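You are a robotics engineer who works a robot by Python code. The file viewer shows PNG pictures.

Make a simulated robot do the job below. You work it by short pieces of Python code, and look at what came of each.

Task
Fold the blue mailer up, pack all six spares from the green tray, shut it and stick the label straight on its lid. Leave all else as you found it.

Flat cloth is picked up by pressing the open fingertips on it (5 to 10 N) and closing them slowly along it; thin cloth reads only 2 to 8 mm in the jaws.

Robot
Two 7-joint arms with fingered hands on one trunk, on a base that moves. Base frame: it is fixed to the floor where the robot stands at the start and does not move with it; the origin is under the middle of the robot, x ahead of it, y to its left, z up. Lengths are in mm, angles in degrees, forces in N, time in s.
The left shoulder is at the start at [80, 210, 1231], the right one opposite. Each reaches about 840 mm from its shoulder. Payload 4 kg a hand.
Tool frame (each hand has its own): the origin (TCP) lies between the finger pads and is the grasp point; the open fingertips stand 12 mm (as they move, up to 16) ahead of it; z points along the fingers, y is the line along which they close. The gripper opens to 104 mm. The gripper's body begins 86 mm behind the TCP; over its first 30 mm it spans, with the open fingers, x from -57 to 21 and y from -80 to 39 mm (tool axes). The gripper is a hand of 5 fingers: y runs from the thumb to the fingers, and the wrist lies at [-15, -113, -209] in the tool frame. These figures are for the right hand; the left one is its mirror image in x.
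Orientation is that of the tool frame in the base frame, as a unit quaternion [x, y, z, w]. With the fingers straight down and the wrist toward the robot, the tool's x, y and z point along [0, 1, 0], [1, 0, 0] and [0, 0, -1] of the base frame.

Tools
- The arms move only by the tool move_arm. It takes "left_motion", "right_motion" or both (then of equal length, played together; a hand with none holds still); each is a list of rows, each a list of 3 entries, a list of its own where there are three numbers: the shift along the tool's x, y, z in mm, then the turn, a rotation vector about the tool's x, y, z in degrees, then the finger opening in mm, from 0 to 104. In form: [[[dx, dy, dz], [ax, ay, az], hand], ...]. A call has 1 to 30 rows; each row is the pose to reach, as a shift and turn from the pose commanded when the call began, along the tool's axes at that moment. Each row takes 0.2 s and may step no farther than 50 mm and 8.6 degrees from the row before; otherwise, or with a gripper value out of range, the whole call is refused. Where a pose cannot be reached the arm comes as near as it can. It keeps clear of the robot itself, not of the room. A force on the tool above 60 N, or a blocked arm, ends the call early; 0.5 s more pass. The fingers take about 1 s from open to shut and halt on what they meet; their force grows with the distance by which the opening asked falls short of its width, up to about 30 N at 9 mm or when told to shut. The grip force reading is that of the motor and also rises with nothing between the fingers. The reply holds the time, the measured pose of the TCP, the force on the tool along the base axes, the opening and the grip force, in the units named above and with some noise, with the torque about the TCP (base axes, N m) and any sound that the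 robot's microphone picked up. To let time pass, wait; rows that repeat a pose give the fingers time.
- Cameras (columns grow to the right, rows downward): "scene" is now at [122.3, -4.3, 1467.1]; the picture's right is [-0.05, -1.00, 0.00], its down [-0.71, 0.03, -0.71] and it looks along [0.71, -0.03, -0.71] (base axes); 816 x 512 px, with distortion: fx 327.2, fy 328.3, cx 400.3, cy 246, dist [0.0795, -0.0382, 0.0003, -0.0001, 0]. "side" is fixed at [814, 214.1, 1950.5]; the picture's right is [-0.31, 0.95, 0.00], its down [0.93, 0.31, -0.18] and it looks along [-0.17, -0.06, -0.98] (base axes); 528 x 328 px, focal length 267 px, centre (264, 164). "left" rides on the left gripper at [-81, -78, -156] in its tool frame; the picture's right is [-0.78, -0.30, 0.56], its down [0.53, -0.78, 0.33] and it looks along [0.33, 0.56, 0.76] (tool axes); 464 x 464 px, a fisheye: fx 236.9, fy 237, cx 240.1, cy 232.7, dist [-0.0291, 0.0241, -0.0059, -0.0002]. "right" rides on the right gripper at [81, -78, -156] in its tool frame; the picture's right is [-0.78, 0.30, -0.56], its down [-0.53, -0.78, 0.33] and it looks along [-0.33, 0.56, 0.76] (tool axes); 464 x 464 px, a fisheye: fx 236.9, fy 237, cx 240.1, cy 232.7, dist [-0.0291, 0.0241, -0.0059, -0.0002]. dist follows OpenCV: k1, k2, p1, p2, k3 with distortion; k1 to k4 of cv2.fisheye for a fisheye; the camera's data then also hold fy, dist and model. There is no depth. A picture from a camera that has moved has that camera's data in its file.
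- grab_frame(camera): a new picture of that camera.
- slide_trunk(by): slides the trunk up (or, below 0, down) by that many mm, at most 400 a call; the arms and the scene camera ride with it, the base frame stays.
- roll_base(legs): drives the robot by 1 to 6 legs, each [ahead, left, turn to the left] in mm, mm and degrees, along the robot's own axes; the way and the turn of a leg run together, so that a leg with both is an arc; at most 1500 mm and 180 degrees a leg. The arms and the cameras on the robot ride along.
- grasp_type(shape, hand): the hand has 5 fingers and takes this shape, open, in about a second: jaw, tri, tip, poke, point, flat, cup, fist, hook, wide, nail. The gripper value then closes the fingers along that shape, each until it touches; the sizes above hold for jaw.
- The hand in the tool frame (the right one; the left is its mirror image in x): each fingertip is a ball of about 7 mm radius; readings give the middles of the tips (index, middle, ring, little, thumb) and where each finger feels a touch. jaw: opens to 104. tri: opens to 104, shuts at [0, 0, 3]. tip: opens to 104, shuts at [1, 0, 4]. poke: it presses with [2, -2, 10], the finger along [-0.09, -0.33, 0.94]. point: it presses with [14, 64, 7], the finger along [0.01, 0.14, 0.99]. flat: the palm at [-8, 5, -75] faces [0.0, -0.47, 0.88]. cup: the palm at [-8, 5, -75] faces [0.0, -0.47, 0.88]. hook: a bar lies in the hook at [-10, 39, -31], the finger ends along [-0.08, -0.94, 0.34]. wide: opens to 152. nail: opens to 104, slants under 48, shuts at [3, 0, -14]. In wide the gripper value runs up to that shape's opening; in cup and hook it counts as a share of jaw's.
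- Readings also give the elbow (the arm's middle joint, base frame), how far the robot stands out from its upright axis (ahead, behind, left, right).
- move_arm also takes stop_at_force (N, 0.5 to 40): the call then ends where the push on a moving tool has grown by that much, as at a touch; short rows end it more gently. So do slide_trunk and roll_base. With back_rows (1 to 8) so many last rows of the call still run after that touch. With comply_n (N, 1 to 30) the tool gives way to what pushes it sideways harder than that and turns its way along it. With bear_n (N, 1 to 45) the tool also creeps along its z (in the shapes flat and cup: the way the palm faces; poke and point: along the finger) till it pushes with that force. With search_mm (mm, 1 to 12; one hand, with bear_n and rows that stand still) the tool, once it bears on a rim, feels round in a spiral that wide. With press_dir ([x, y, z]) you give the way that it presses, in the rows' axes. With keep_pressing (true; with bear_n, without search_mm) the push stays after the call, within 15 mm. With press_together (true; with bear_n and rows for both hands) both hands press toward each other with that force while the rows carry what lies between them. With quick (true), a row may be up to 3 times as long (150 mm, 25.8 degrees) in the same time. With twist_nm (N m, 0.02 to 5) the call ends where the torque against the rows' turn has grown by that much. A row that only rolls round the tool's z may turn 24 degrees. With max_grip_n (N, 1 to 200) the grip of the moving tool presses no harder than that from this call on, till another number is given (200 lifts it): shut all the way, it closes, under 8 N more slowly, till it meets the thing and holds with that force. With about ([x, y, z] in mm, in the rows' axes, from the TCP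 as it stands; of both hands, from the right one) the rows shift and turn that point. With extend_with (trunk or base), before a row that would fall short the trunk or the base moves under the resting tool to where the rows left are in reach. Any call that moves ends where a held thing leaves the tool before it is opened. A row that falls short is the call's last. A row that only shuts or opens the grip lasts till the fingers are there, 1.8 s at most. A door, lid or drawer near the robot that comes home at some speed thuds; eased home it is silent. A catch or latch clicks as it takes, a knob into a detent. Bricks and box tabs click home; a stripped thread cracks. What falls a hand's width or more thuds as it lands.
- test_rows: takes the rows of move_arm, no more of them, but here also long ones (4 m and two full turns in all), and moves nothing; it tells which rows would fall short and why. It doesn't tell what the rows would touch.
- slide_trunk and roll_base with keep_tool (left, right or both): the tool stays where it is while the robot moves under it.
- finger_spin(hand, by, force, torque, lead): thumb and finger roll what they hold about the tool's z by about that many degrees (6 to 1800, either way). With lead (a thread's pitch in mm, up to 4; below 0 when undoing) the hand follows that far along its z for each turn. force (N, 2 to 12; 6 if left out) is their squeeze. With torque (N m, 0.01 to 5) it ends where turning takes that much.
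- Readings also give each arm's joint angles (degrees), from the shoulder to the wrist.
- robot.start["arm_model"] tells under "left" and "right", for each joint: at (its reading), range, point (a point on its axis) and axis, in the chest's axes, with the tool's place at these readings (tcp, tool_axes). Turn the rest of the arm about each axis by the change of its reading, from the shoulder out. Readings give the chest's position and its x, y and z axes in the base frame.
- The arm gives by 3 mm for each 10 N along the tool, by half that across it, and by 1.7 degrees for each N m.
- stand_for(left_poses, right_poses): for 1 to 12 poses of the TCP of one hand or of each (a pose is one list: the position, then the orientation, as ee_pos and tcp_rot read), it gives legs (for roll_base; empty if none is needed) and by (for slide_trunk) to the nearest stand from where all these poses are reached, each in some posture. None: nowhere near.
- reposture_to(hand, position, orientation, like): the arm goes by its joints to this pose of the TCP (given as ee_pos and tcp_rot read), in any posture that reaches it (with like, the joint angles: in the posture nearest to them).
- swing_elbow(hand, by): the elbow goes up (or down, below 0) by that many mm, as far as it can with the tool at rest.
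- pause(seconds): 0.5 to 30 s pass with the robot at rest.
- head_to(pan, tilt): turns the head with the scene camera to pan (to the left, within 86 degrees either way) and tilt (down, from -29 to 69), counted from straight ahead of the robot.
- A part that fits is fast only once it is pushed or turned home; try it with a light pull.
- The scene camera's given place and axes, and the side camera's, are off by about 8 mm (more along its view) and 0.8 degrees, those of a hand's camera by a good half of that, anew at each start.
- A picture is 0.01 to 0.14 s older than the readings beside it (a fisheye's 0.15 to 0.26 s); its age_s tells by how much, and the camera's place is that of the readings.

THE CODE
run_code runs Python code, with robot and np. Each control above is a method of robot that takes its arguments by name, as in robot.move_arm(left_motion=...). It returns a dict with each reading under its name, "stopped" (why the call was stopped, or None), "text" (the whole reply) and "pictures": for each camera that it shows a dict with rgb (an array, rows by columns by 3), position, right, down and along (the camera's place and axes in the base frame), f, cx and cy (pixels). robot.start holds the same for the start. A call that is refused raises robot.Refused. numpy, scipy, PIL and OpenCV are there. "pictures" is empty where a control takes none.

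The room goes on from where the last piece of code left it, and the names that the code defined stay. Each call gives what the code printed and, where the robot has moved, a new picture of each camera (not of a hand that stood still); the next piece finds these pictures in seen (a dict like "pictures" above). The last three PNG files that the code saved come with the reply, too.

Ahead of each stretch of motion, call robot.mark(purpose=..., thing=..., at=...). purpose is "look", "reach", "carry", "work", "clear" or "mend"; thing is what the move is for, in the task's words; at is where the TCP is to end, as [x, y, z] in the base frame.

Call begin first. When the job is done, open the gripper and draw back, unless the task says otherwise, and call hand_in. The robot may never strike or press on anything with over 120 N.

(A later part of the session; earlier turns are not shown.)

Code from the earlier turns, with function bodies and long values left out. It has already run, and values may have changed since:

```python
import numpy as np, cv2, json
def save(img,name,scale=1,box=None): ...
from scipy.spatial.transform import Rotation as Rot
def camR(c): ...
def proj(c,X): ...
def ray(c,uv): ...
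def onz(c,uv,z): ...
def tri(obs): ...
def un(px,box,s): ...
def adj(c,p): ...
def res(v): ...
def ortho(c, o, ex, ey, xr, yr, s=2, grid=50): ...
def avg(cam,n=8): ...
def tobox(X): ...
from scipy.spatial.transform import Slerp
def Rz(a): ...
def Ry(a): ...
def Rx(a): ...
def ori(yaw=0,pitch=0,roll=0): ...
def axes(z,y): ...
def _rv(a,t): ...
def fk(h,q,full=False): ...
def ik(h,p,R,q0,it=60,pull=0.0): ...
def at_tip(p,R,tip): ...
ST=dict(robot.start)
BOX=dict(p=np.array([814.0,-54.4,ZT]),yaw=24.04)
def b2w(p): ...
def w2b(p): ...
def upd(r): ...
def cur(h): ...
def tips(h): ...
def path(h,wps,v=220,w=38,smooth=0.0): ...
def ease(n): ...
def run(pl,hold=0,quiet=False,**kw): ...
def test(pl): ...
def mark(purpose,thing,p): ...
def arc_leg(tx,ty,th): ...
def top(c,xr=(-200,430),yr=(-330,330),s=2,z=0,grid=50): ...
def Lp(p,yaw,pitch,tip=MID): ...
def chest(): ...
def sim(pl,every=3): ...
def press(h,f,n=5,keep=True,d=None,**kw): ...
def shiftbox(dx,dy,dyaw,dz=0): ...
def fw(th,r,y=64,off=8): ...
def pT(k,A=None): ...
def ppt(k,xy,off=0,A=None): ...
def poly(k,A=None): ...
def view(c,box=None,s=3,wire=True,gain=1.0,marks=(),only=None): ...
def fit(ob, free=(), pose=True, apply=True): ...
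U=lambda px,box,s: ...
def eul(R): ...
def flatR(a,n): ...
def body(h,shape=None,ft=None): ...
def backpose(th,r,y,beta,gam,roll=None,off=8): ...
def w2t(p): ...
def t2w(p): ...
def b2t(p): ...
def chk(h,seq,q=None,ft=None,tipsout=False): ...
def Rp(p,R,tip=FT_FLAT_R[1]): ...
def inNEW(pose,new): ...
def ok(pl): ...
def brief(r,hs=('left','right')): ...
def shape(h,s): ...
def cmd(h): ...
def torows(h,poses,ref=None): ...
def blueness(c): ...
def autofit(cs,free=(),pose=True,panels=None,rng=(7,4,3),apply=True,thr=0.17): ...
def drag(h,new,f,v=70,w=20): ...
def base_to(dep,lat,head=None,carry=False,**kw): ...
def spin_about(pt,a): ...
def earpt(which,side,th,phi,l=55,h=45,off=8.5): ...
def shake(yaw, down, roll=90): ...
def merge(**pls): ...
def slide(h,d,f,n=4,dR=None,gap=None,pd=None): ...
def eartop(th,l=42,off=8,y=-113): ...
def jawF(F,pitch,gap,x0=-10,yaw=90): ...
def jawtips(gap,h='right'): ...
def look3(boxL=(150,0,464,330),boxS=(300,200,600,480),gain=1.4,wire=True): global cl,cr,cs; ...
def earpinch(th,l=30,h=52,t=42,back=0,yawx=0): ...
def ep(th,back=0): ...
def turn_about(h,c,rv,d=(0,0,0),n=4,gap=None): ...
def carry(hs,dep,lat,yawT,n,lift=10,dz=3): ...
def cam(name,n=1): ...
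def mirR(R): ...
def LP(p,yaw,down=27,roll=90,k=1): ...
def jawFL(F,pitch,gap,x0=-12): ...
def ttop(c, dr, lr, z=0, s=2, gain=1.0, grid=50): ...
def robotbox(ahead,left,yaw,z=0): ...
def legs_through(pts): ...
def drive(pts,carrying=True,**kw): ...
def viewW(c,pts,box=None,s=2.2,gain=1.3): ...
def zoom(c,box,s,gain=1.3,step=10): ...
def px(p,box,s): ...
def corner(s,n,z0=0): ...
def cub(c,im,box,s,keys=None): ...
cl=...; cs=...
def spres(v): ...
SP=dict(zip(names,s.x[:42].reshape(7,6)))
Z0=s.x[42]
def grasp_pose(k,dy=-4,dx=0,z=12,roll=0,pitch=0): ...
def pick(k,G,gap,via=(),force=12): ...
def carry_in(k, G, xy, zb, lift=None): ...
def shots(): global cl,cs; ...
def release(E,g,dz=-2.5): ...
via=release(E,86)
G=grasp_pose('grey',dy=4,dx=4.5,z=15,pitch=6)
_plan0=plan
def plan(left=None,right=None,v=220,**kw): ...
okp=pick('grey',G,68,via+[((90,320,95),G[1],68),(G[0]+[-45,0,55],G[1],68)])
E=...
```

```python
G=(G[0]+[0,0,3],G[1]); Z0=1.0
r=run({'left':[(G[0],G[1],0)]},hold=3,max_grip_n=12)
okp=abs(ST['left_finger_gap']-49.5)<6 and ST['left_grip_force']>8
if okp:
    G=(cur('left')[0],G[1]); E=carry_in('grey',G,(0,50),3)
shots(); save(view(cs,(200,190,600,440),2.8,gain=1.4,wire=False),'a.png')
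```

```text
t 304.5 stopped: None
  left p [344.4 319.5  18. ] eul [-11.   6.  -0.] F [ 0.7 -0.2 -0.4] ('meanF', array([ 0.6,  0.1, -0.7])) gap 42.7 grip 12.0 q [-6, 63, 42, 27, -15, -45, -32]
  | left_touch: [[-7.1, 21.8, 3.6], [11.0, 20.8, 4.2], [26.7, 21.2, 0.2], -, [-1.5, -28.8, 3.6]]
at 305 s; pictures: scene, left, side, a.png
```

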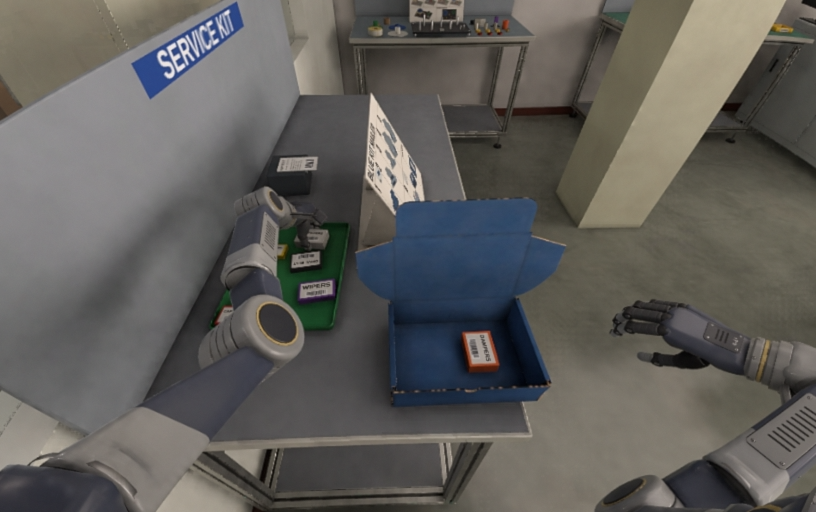

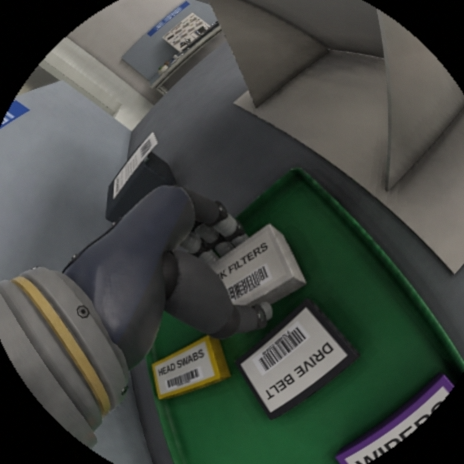

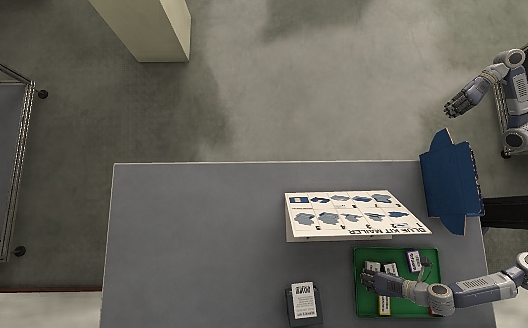

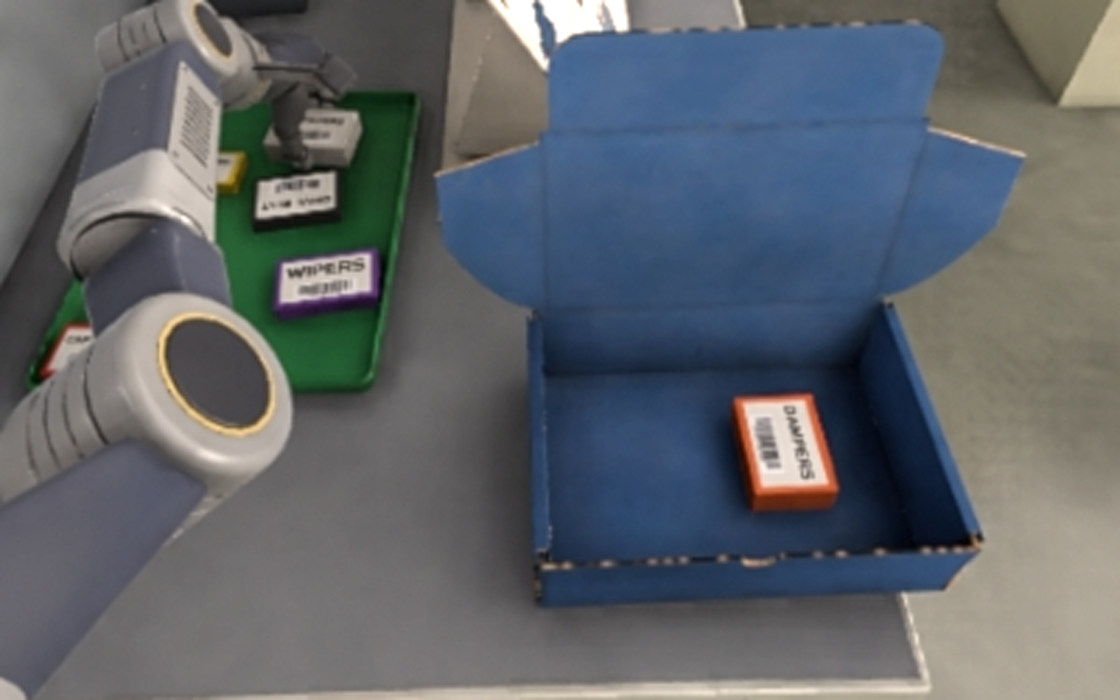

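```python
def held(k):
    T=ST['left_touch']; 
    if isinstance(T,str): print(T)
    pts=[t if isinstance(t,(list,tuple)) else None for t in T]
    f=[t[1] for t in pts[:3] if t is not None]
    return bool(f) and pts[4] is not None and abs(np.mean(f)-pts[4][1]-SP[k][3])<6 and ST['left_grip_force']>7
print(ST.get('left_touch'),held('grey'))
def pick(k,G,gap,via=(),force=12):
    p,R=G; wps=list(via)+[(p+[0,0,26],R,gap,170),(p,R,gap,70)]
    pl=plan(left=wps,v=235,smooth=0.12)
    if not ok(pl): return False
    mark('reach',k+' spare',p); r=run(pl,quiet=True)
    if r.get('stopped'): return False
    brief(r,('left',))
    r=run({'left':[(p,R,0)]},hold=3,max_grip_n=force)
    return held(k)
G=(cur('left')[0],G[1]); E=carry_in('grey',G,(0,50),3)
if E:
    via=release(E,68)
    G=grasp_pose('black',dy=-3,z=14.5)
    okp=pick('black',G,72,via+[((80,320,95),G[1],72),(G[0]+[-45,0,55],G[1],72)]); print(okp)
    if okp: E=carry_in('black',G,(1,-50),25+3)
shots(); save(view(cs,(200,190,600,440),2.8,gain=1.4,wire=False),'a.png')
```

```text
[[-7.1, 21.8, 3.6], [11.0, 20.8, 4.2], [26.7, 21.2, 0.2], None, [-1.5, -28.8, 3.6]] True
t 309.5 stopped: None
  left p [ 1.5 55.3 18. ] eul [-0.  6.  0.] F [ 0.2 -1.2 -0.8]  gap 42.3 grip 12.1 q [-80, 20, 36, 96, -40, -78, 40]
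  | left_touch: [[-6.5, 22.2, 4.7], [10.8, 21.0, 2.8], [27.8, 21.5, -0.1], -, [-1.6, -28.2, 2.8]]
t 314.4 stopped: None
  left p [266.7 319.1  15.3] eul [7. 0. 0.] F [ 0.  -0.5 -0.5]  gap 72.1 grip 0.0 q [-22, 51, 45, 56, -29, -59, -7]
t 315.7 stopped: None
  left p [266.2 317.3  15.4] eul [7. 0. 0.] F [-0.1  0.8  0.4] ('meanF', array([0.3, 0.3, 0.2])) gap 52.2 grip 11.6 q [-22, 51, 45, 56, -29, -59, -8]
  | left_touch: [[-6.2, 24.9, 4.0], -, [26.5, 24.3, 0.1], -, [0.4, -30.1, 3.5]]
True
t 319.9 stopped: None
  left p [  1.7 -53.8  43.3] eul [ 0. -0. -0.] F [-0.4  0.8 -0.3]  gap 48.2 grip 11.6 q [-78, 41, 33, 74, -47, -82, 44]
  | left_touch: [[-5.3, 26.4, 3.4], [11.0, 25.3, 4.1], [27.3, 25.8, 0.6], -, [-0.5, -28.9, 3.4]]
at 320 s; pictures: scene, left, side, a.png
```

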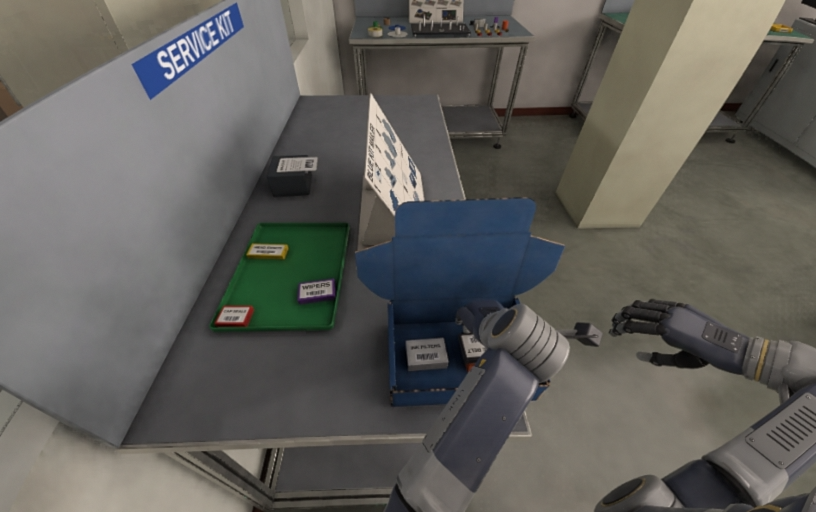

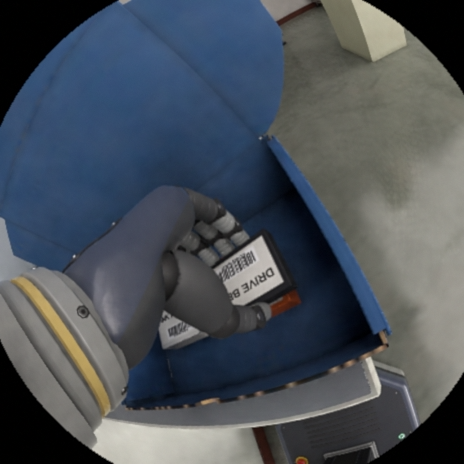

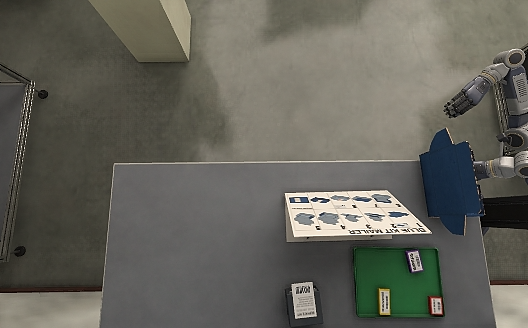

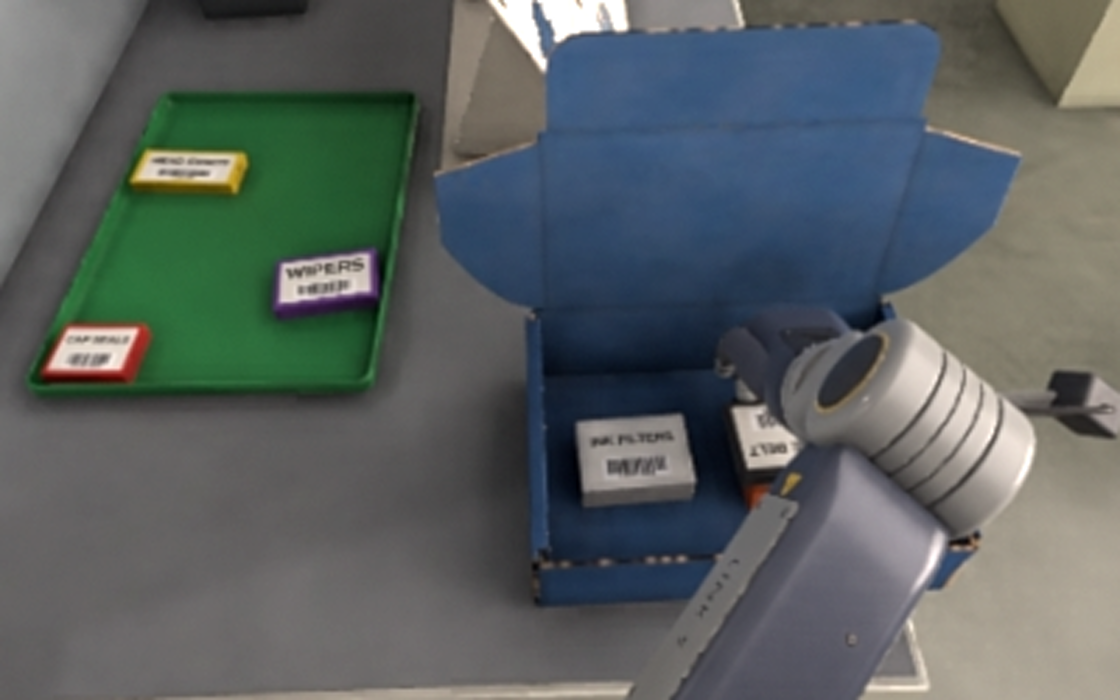

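```python
via=release(E,70,dz=-3)
G=grasp_pose('purple',dy=9,z=15,roll=8)
okp=pick('purple',G,72,via+[((70,300,100),G[1],72),(G[0]+[-35,4,55],G[1],72)]); print(okp)
E=carry_in('purple',G,(0,52),22+3) if okp else None
shots(); save(view(cs,(200,190,600,440),2.8,gain=1.4,wire=False),'a.png')
```

```text
t 325.3 stopped: None
  left p [170.7 290.4  15. ] eul [ 5. -0. -8.] F [0.3 0.4 0.1]  gap 72.6 grip 0.0 q [-37, 36, 54, 84, -14, -70, -11]
t 326.6 stopped: None
  left p [171.7 291.5  14.4] eul [ 5. -0. -8.] F [1.1 0.3 1.4] ('meanF', array([0.3, 0.2, 0.9])) gap 47.1 grip 6.4 q [-36, 36, 54, 84, -14, -70, -11]
  | left_touch: [-, [15.1, 24.2, 9.2], [26.9, 21.2, 1.1], -, [0.3, -29.0, 2.6]]
False
at 327 s; pictures: scene, left, side, a.png
```

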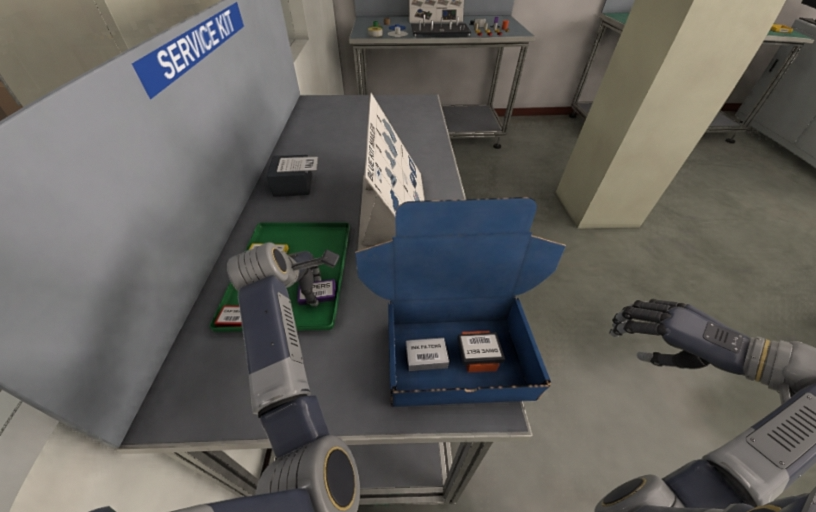

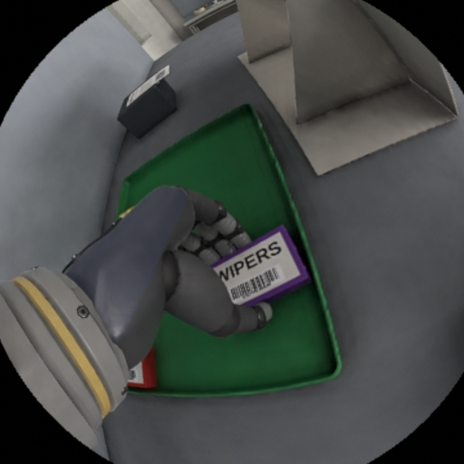

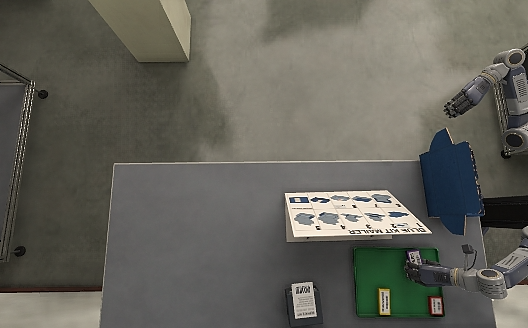

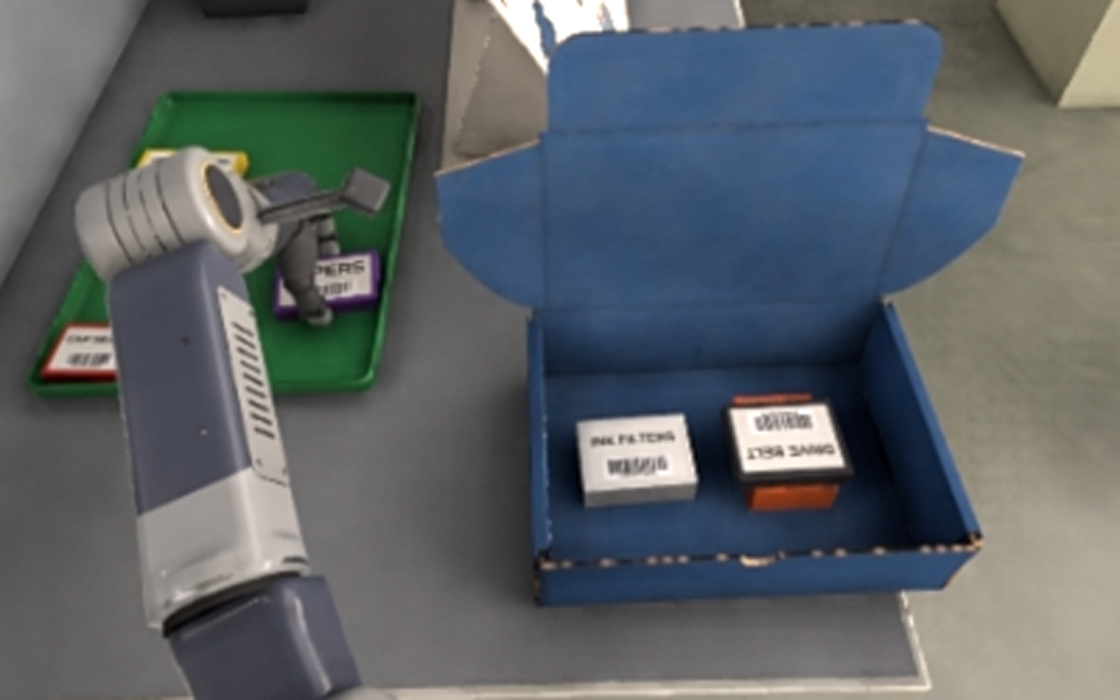

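```python
G=(G[0]+[0,0,1.5],G[1])
r=run({'left':[(G[0],G[1],0)]},hold=2,max_grip_n=12)
E=carry_in('purple',(G[0]+[0,0,0],G[1]),(0,52),22+3) if held('purple') else None
if E and held('purple'):
    via=release(E,70,dz=-2.5)
    G=grasp_pose('yellow',dy=-5,z=14.5)
    okp=pick('yellow',G,60,via+[((90,340,95),G[1],60),(G[0]+[-45,-15,55],G[1],60)]); print(okp)
    E=carry_in('yellow',G,(0,52),22+15+3) if okp else None
shots(); save(view(cs,(200,190,600,440),2.8,gain=1.4,wire=False),'a.png')
```

```text
t 327.6 stopped: None
  left p [168.  292.9  17.2] eul [ 6. -0. -8.] F [-0.1 -0.4 -0.4] ('meanF', array([ 0.1,  0. , -0.5])) gap 43.4 grip 11.7 q [-37, 36, 54, 84, -15, -70, -10]
  | left_touch: [[-6.3, 21.5, 4.0], [11.3, 21.0, 3.7], [27.0, 19.6, 0.2], -, [-0.9, -27.7, 2.4]]
t 331.1 stopped: None
  left p [-0.1 59.6 41.3] eul [-0.  0. -8.] F [-0.2 -3.8  2.3]  gap 42.9 grip 12.0 q [-81, 22, 44, 101, -30, -81, 33]
  | left_touch: [[-6.0, 21.6, 4.2], [10.6, 21.1, 4.1], [27.1, 20.6, -0.1], [52.7, 34.4, -40.5], [-0.1, -28.1, 3.2]]
t 336.8 stopped: None
  left p [306.1 417.3  15. ] eul [-6.  0.  0.] F [-0.  -0.9  0.4]  gap 59.3 grip 0.0 q [0, 61, 44, 34, -18, -56, -35]
t 338.1 stopped: None
  left p [306.8 421.1  14.5] eul [-6.  0.  0.] F [0.1 0.5 0.2] ('meanF', array([ 0.2, -0.1,  0. ])) gap 34.9 grip 11.5 q [0, 62, 44, 34, -18, -56, -35]
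  | left_touch: [[-6.6, 17.1, 3.5], [10.7, 17.2, 3.8], [27.8, 15.8, 0.7], -, [-0.3, -23.1, 4.1]]
True
t 342.2 stopped: None
  left p [ 2.4 42.6 54.2] eul [ 0. -0. -0.] F [-0.2 -0.  -0.4]  gap 32.6 grip 12.0 q [-78, 30, 38, 94, -41, -87, 32]
  | left_touch: [[-5.9, 19.3, 4.2], [10.7, 17.8, 3.6], [27.2, 18.0, -0.4], -, [0.6, -21.9, 2.7]]
at 342 s; pictures: scene, left, side, a.png
```

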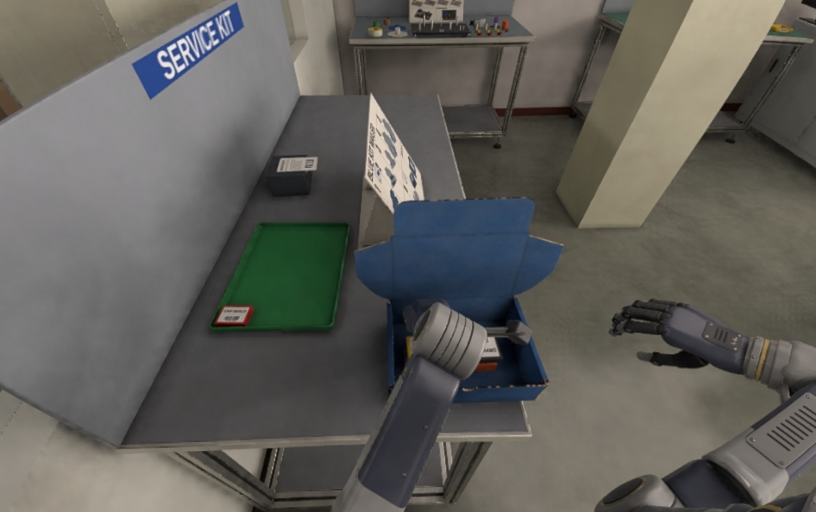

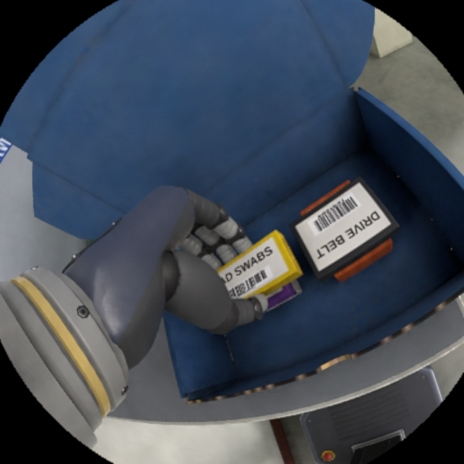

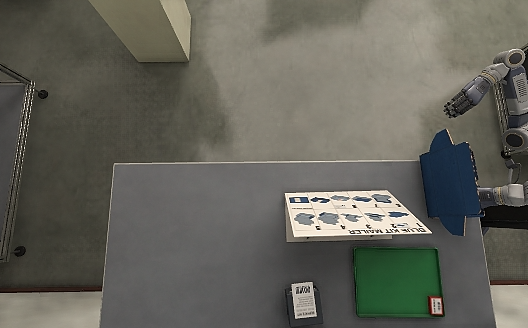

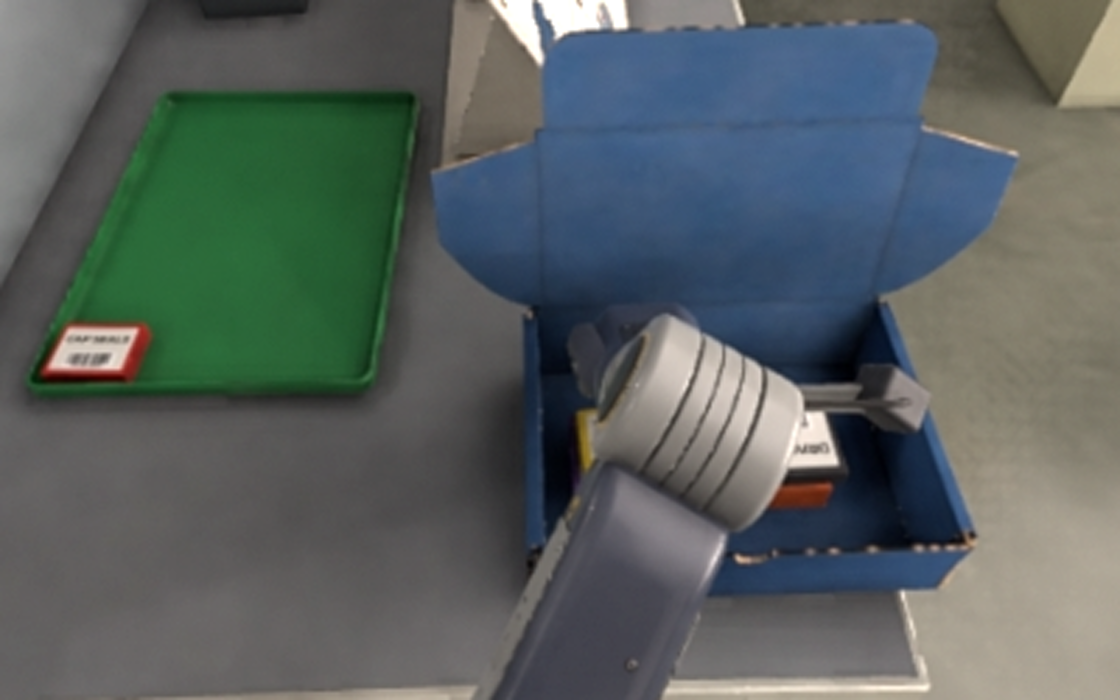

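```python
via=release(E,60,dz=-2.5)
G=grasp_pose('red',dy=-6,dx=9.5,z=34)
pl=plan(left=via+[((50,330,100),G[1],62),(G[0]+[-15,-20,38],G[1],62),(G[0],G[1],62,110)],v=235,smooth=0.12)
if ok(pl):
    mark('reach','red spare',G[0]-[0,0,9]); r=run(pl,hold=1)
    cl=cam('left',5); print(tips('left').round(1).tolist())
    b=(200,220,380,400); save(cub(cl,zoom(cl,b,6,1.4,10),b,6,['red','tray']),'c.png')
    cs=cam('scene',3); save(view(cs,(200,190,600,440),2.8,gain=1.4,wire=False),'a.png')
```

```text
t 346.8 stopped: None
  left p [125.5 443.1  35.6] eul [-4.  0. -0.] F [ 1.4  0.3 -0.6]  gap 62.6 grip 0.1 q [-17, 36, 56, 90, -4, -83, -45]
[[162.7, 434.1, 32.0], [164.6, 450.8, 31.7], [165.5, 467.2, 33.9], [168.6, 481.8, 47.3], [86.4, 446.1, 32.1]]
at 347 s; pictures: scene, left, side, c.png, a.png
```

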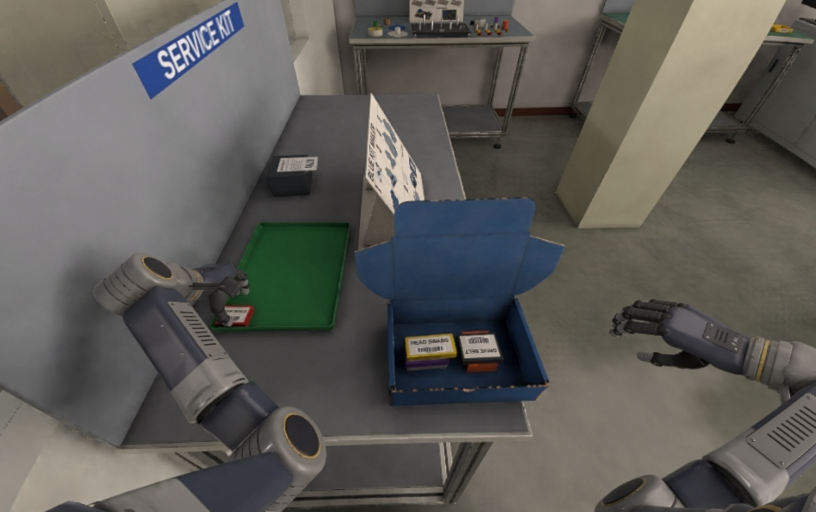

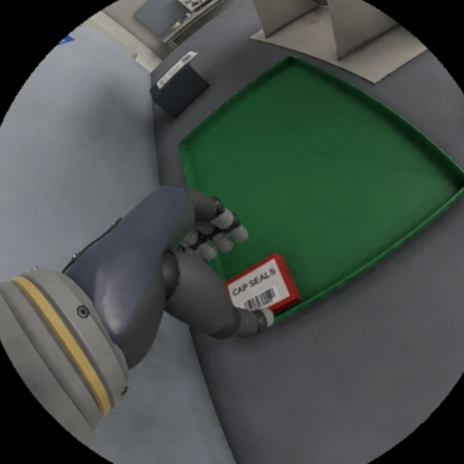

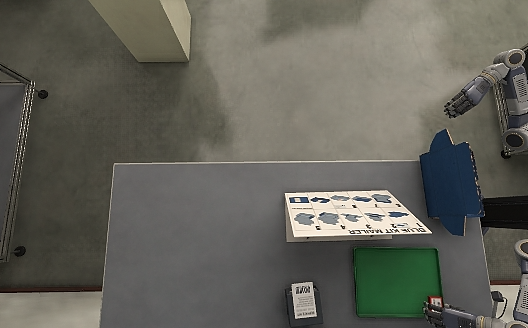

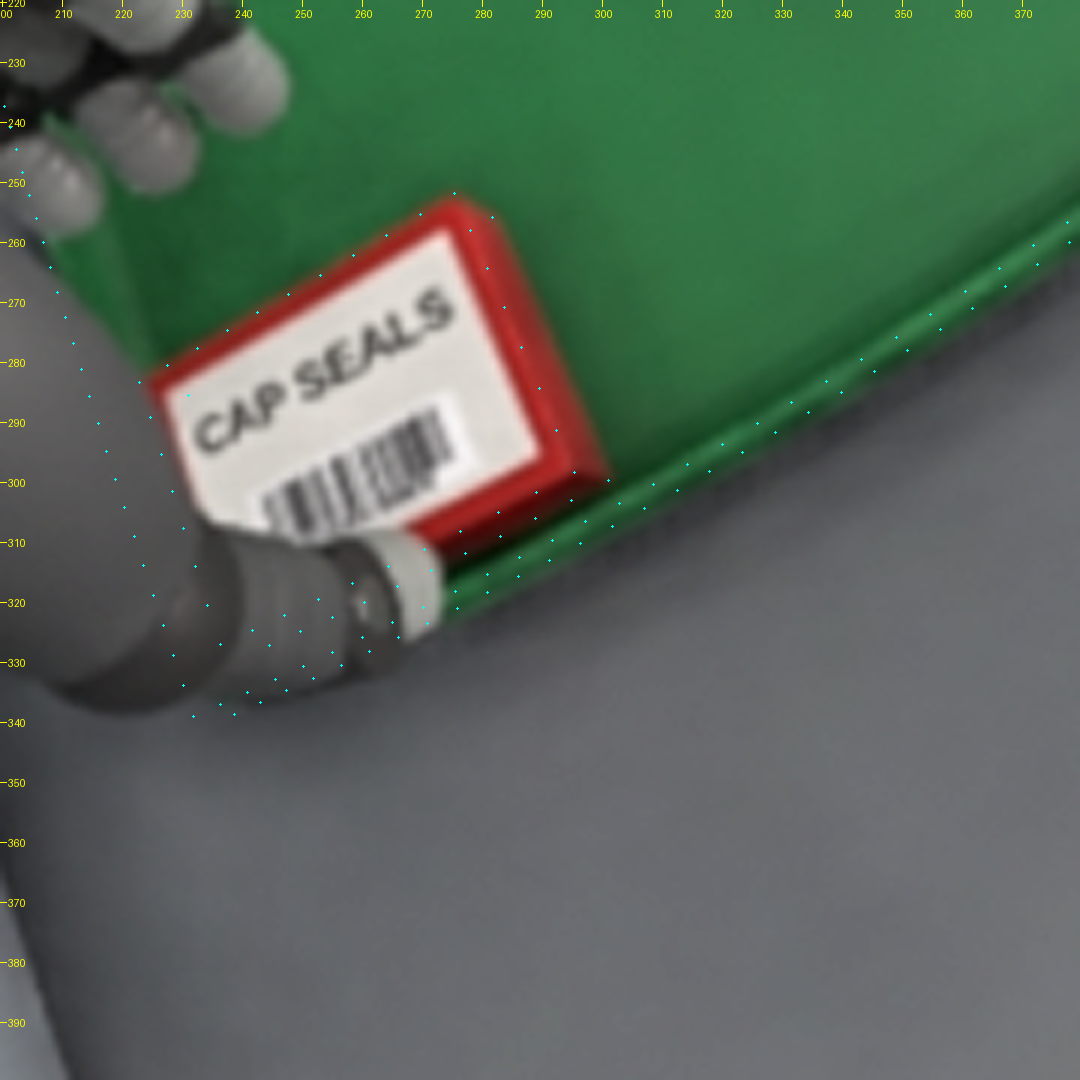

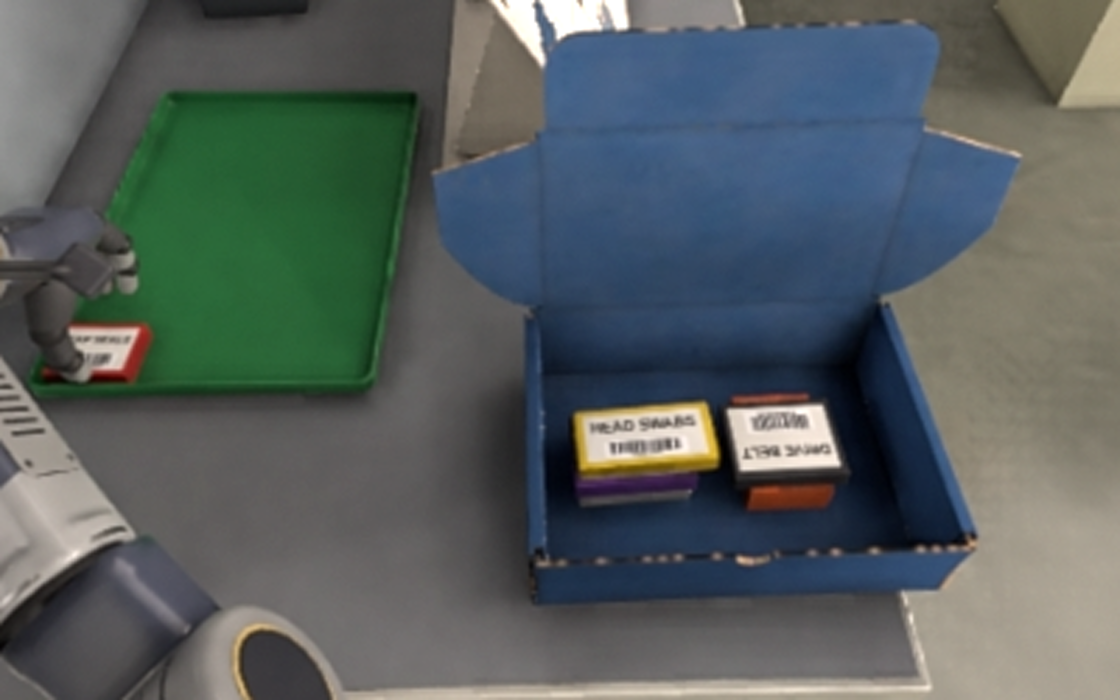

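```python
pc,Rc=cmd('left')
r=run({'left':[(pc+[-.3,-2*i/7,-2.3*i],Rc,62) for i in range(1,8)]},stop_at_force=2)
print(tips('left').round(1).tolist())
p1,R1=cur('left')
if r.get('stopped') and 18<p1[2]<30:
    u=Rz(SP['red'][2])@np.array([1.,0,0]); mark('work','red spare',p1+25*u-[0,0,9])
    p1=cmd('left')[0]; p1[2]=cur('left')[0][2]+.3
    pl={'left':[(p1+u*d,Rc,62) for d in (3,9,15)]}
    r=run(pl,hold=1)
    cl=cam('left',4); b=(200,200,380,380); save(cub(cl,zoom(cl,b,6,1.4,10),b,6,['red','tray']),'c.png')
```

```text
t 348.6 stopped: stopped in row 6 (left hand): the force on the tool changed by as much as was asked; the commanded pose now lies on the row's line, as far along as the tool got
  left p [124.7 440.1  26. ] eul [-4. -0.  0.] F [-0.   0.8  1.7]  gap 62.1 grip 0.2 q [-18, 35, 57, 90, -4, -82, -44]
  | left_touch: [-, -, -, -, [0.4, -37.8, 10.0]]
  | stopped in row 6 (left hand): the force on the tool changed by as much as was asked; the commanded pose now lies on the row's line, as far along as the tool got
[[161.9, 431.1, 22.3], [163.7, 447.8, 22.1], [164.7, 464.2, 24.3], [167.8, 478.7, 37.7], [85.6, 443.1, 22.6]]
t 349.8 stopped: None
  left p [138.7 440.3  27.1] eul [-4.  0. -0.] F [-0.3 -0.2  0.5]  gap 60.9 grip 0.1 q [-17, 37, 55, 87, -5, -80, -44]
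at 350 s; pictures: scene, left, side, c.png
```

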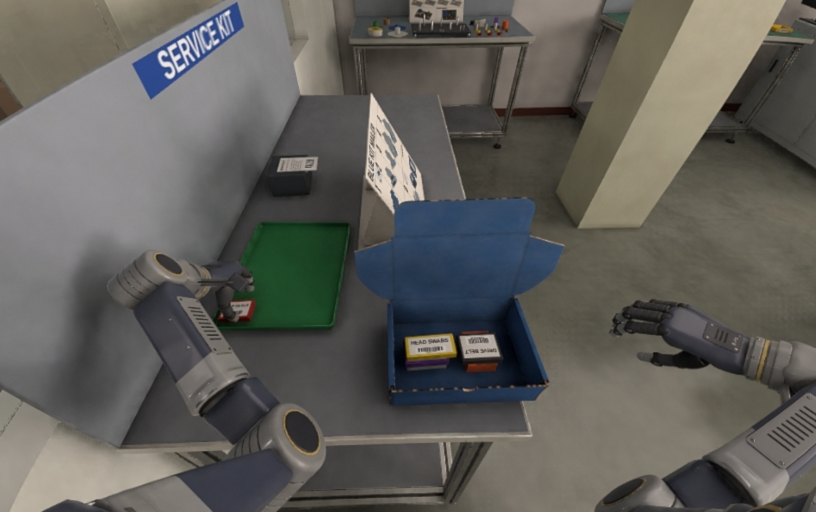

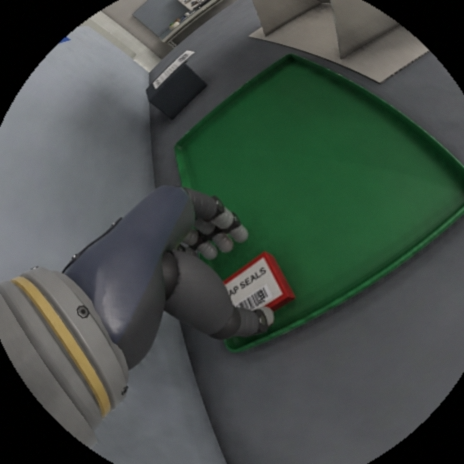

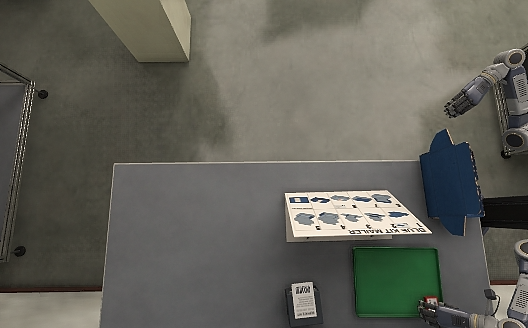

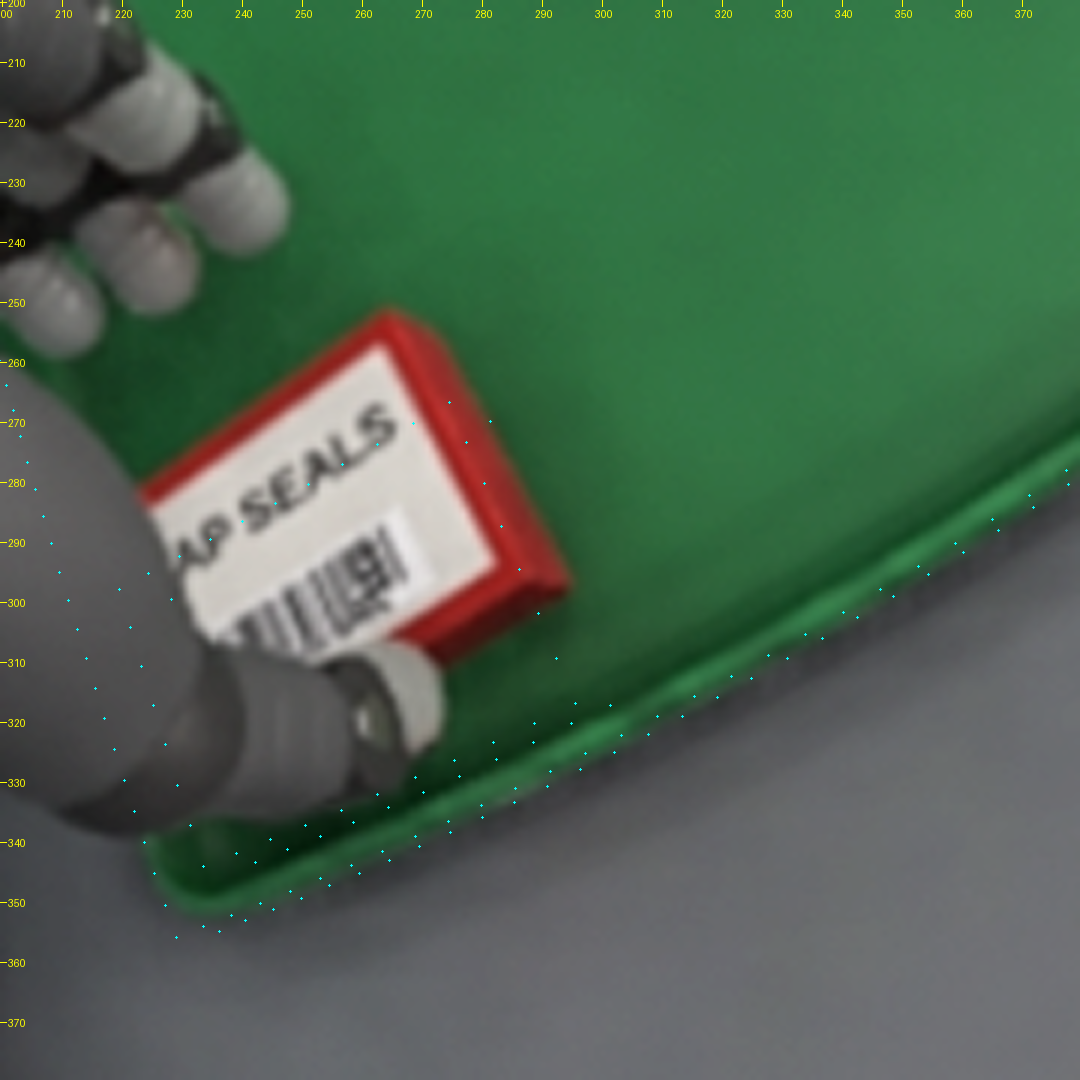

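```python
pc,Rc=cmd('left'); pg=np.r_[(pc+u*8)[:2],16.]
r=run({'left':[(pc+u*3+[0,0,-3],Rc,62),(pc+u*6+[0,0,-7.5],Rc,60),(pg,Rc,56)]},stop_at_force=5)
if not r.get('stopped'):
    mark('reach','red spare',pg); r=run({'left':[(pg,Rc,0)]},hold=3,max_grip_n=12)
    if held('red'):
        p1=cur('left')[0]; SP['red'][:2]=p1[:2]+Rz(-4.7)[:2,:2]@np.array([-2,5.]); G=(p1,Rc)
        E=carry_in('red',G,(1,-48),25+13.5+3)
shots(); save(view(cs,(200,190,600,440),2.8,gain=1.4,wire=False),'a.png')
```

```text
t 351.1 stopped: None
  left p [146.7 437.5  14.2] eul [-4.  0. -0.] F [-0.5  0.2 -0.5]  gap 54.5 grip 0.1 q [-16, 37, 55, 84, -5, -78, -44]
t 352.4 stopped: None
  left p [147.6 440.7  16.6] eul [-4.  0. -0.] F [0.2 0.2 0.1] ('meanF', array([ 0.3,  0. , -0.1])) gap 39.5 grip 11.6 q [-16, 37, 55, 84, -5, -78, -44]
  | left_touch: [[-6.6, 23.7, 4.3], [9.7, 20.0, 3.3], [26.8, 16.9, 1.2], -, [-0.2, -23.8, 3.1]]
t 356.4 stopped: None
  left p [  1.8 -54.3  56.2] eul [-0.  0. -0.] F [-0.7 -0.1 -0.4]  gap 38.4 grip 12.4 q [-77, 42, 32, 75, -48, -83, 42]
  | left_touch: [[-6.8, 21.6, 3.7], [11.2, 19.4, 3.6], [26.6, 16.3, 0.7], -, [1.2, -23.6, 3.1]]
at 356 s; pictures: scene, left, side, a.png
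```

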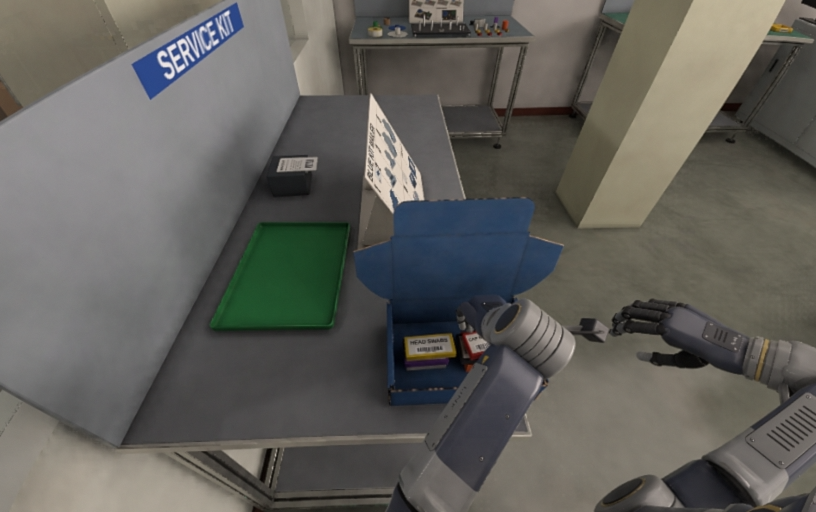

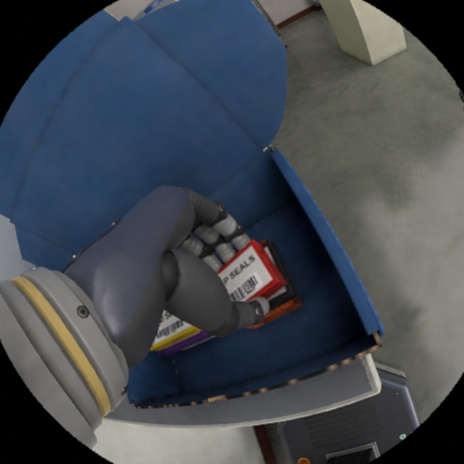

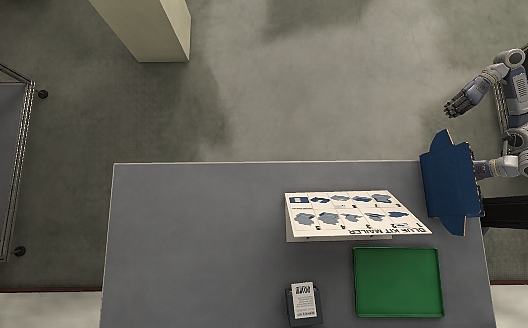

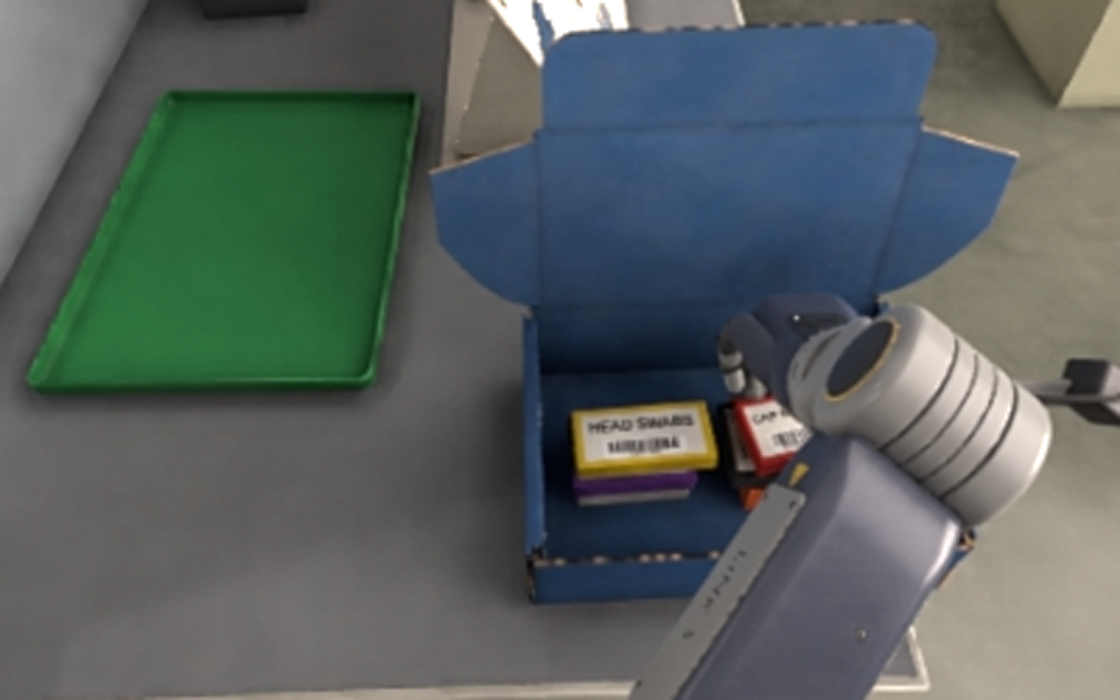

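```python
B0=dict(BOX); Ew=(b2w(E[0]),E[1])
autofit([cs],['back','lid'],pose=True,panels=['lid','tuck','dustR','dustL','front'],rng=(7,5,3))
E=(w2b(Ew[0]),Rz(B0['yaw']-BOX['yaw'])@E[1])
cp,A=chest(); print('chest',w2b(cp).round(0))
for roll in (20,30):
    RR_=Ry(-roll)@ori(90,0); RL_=mirR(RR_)
    print('roll',roll)
    chk('right',[cur('right'),(np.array([-12,-135,105.]),RR_),(np.array([-2,-124.5,58.]),RR_),(np.array([-2,-124.5,103.]),RR_),(np.array([95,-7,58.]),RR_)],ft=jawtips(20))
    chk('left',[cur('left'),(np.array([-5,20,110.]),ori(-20,0)),(np.array([-12,125,105.]),RL_),(np.array([-2,124.5,58.]),RL_),(np.array([-2,124.5,103.]),RL_),(np.array([95,242,58.]),RL_)],ft=jawtips(20,'left'))
```

```text
autofit [-0.7  2.  -0.6] {'back': 86.3, 'lid': -1.7} n [100] med 0.25
chest [-421.  122.  377.]
roll 20
0 [64, 26, -3, 82, 72, -110, -86] err 0 0 elb [-298. -190.   98.] wr [-165. -435.  210.] low 62 thumb
1 [70, 34, -51, 107, 72, -104, -84] err 0 0 elb [-306. -242.  121.] wr [ -69. -248.  307.] low 91 index
2 [79, 39, -72, 103, 75, -88, -86] err 0 0 elb [-332. -271.  138.] wr [ -59. -238.  260.] low 44 index
3 [79, 51, -74, 106, 85, -84, -79] err 0 0 elb [-323. -317.  182.] wr [ -59. -238.  305.] low 89 index
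4 [49, 53, -76, 88, 77, -67, -69] err 0 0 elb [-207. -282.  193.] wr [  38. -120.  260.] low 44 index
0 [-75, 41, 29, 75, -46, -84, 43] err 0 0 elb [-306.  151.  140.] wr [-112.  -42.  265.] low 44 middle
1 [-68, 33, 28, 100, -27, -92, 10] err 0 0 elb [-296.  189.  117.] wr [-106.   73.  319.] low 98 middle
2 [-39, 21, 25, 113, 23, -104, -71] err 0 0 elb [-277.  267.   91.] wr [-69. 238. 307.] low 91 index
3 [-33, 15, 17, 108, 26, -93, -73] err 0 0 elb [-295.  295.   82.] wr [-59. 238. 260.] low 44 index
4 [-25, 21, 8, 111, 28, -101, -67] err 0 0 elb [-263.  292.   90.] wr [-59. 238. 305.] low 89 index
5 [3, 28, 2, 89, 38, -98, -88] err 0 0 elb [-218.  336.  103.] wr [ 38. 355. 260.] low 44 index
roll 30
0 [64, 26, -3, 82, 72, -110, -86] err 0 0 elb [-298. -190.   98.] wr [-165. -435.  210.] low 62 thumb
1 [69, 23, -43, 112, 65, -105, -95] err 0 0 elb [-322. -191.   95.] wr [-104. -248.  294.] low 91 index
2 [78, 19, -56, 108, 62, -97, -101] err 0 0 elb [-343. -179.   90.] wr [ -94. -238.  247.] low 44 index
3 [79, 31, -61, 111, 71, -94, -90] err 0 0 elb [-336. -234.  113.] wr [ -94. -238.  292.] low 89 index
4 [52, 38, -67, 95, 62, -69, -78] err 0 0 elb [-249. -242.  137.] wr [   3. -120.  247.] low 44 index
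0 [-75, 41, 29, 75, -46, -84, 43] err 0 0 elb [-306.  151.  140.] wr [-112.  -42.  265.] low 44 middle
1 [-68, 33, 28, 100, -27, -92, 10] err 0 0 elb [-296.  189.  117.] wr [-106.   73.  319.] low 98 middle
2 [-43, 14, 25, 119, 21, -93, -74] err 0 0 elb [-310.  290.   81.] wr [-104.  238.  294.] low 91 index
3 [-40, 8, 21, 113, 24, -82, -77] err 0 0 elb [-330.  313.   77.] wr [-94. 238. 247.] low 44 index
4 [-36, 14, 17, 117, 23, -92, -74] err 0 0 elb [-301.  295.   82.] wr [-94. 238. 292.] low 89 index
5 [-10, 22, 19, 96, 34, -93, -99] err 0 0 elb [-250.  308.   92.] wr [  3. 355. 247.] low 44 index
at 356 s; pictures: none, as the robot has not moved
```

```python
RR_=Ry(-20)@ori(90,0); RL_=mirR(RR_)
via=release(E,62,dz=-2.5); pe=E[0]; sl=Slerp([0,1],Rot.from_matrix([E[1],RL_]))
gL=np.array([4,124.5,55.]); gR=np.array([4,-124.5,55.])
seqL=[(pe+[0,0,25],E[1],62,120),((-2,-25,108),sl(.08).as_matrix(),58),((-10,100,112),sl(.9).as_matrix(),28),(gL+[-10,0,42],RL_,24),(gL,RL_,22,80)]
seqR=[((-25,-215,112),Ry(-18)@ori(78,8),30),(gR+[-12,-4,48],RR_,24,150),(gR,RR_,22,80)]
a=plan(left=seqL,smooth=0.12)['left']; b=plan(right=seqR,smooth=0.12)['right']
pl=merge(left=(a,0),right=(b,max(0,len(a)-len(b)))); print(len(a),len(b))
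if ok(pl):
    mark('reach','side walls of the mailer',gL); r=run(pl,hold=1)
    cl=cam('left',3); cr=cam('right',3)
    save(view(cl,(130,100,400,380),3.6,gain=1.4),'c.png'); save(view(cr,(70,100,340,380),3.6,gain=1.4),'b.png')
    print(tips('left').round(0).tolist()); print(tips('right').round(0).tolist())
```

```text
18 12
t 362.4 stopped: None
  left p [  5.4 124.4  54. ] eul [-89.   0.  20.] F [0.1 1.1 1.2]  gap 21.7 grip 0.0 q [-50, 18, 38, 107, 22, -94, -78]
  right p [   3.4 -125.    55. ] eul [ 90.  -0. -20.] F [-0.   0.5 -0.1]  gap 23.2 grip 0.1 q [70, 28, -55, 102, 65, -99, -91]
  | left_touch: [-, [8.2, 29.6, 4.3], -, -, -]
[[2.0, 107.0, 47.0], [17.0, 106.0, 54.0], [31.0, 107.0, 63.0], [41.0, 103.0, 80.0], [6.0, 143.0, 52.0]]
[[-0.0, -105.0, 49.0], [14.0, -106.0, 56.0], [30.0, -106.0, 65.0], [39.0, -104.0, 81.0], [4.0, -143.0, 52.0]]
at 362 s; pictures: scene, right, left, side, c.png, b.png
```

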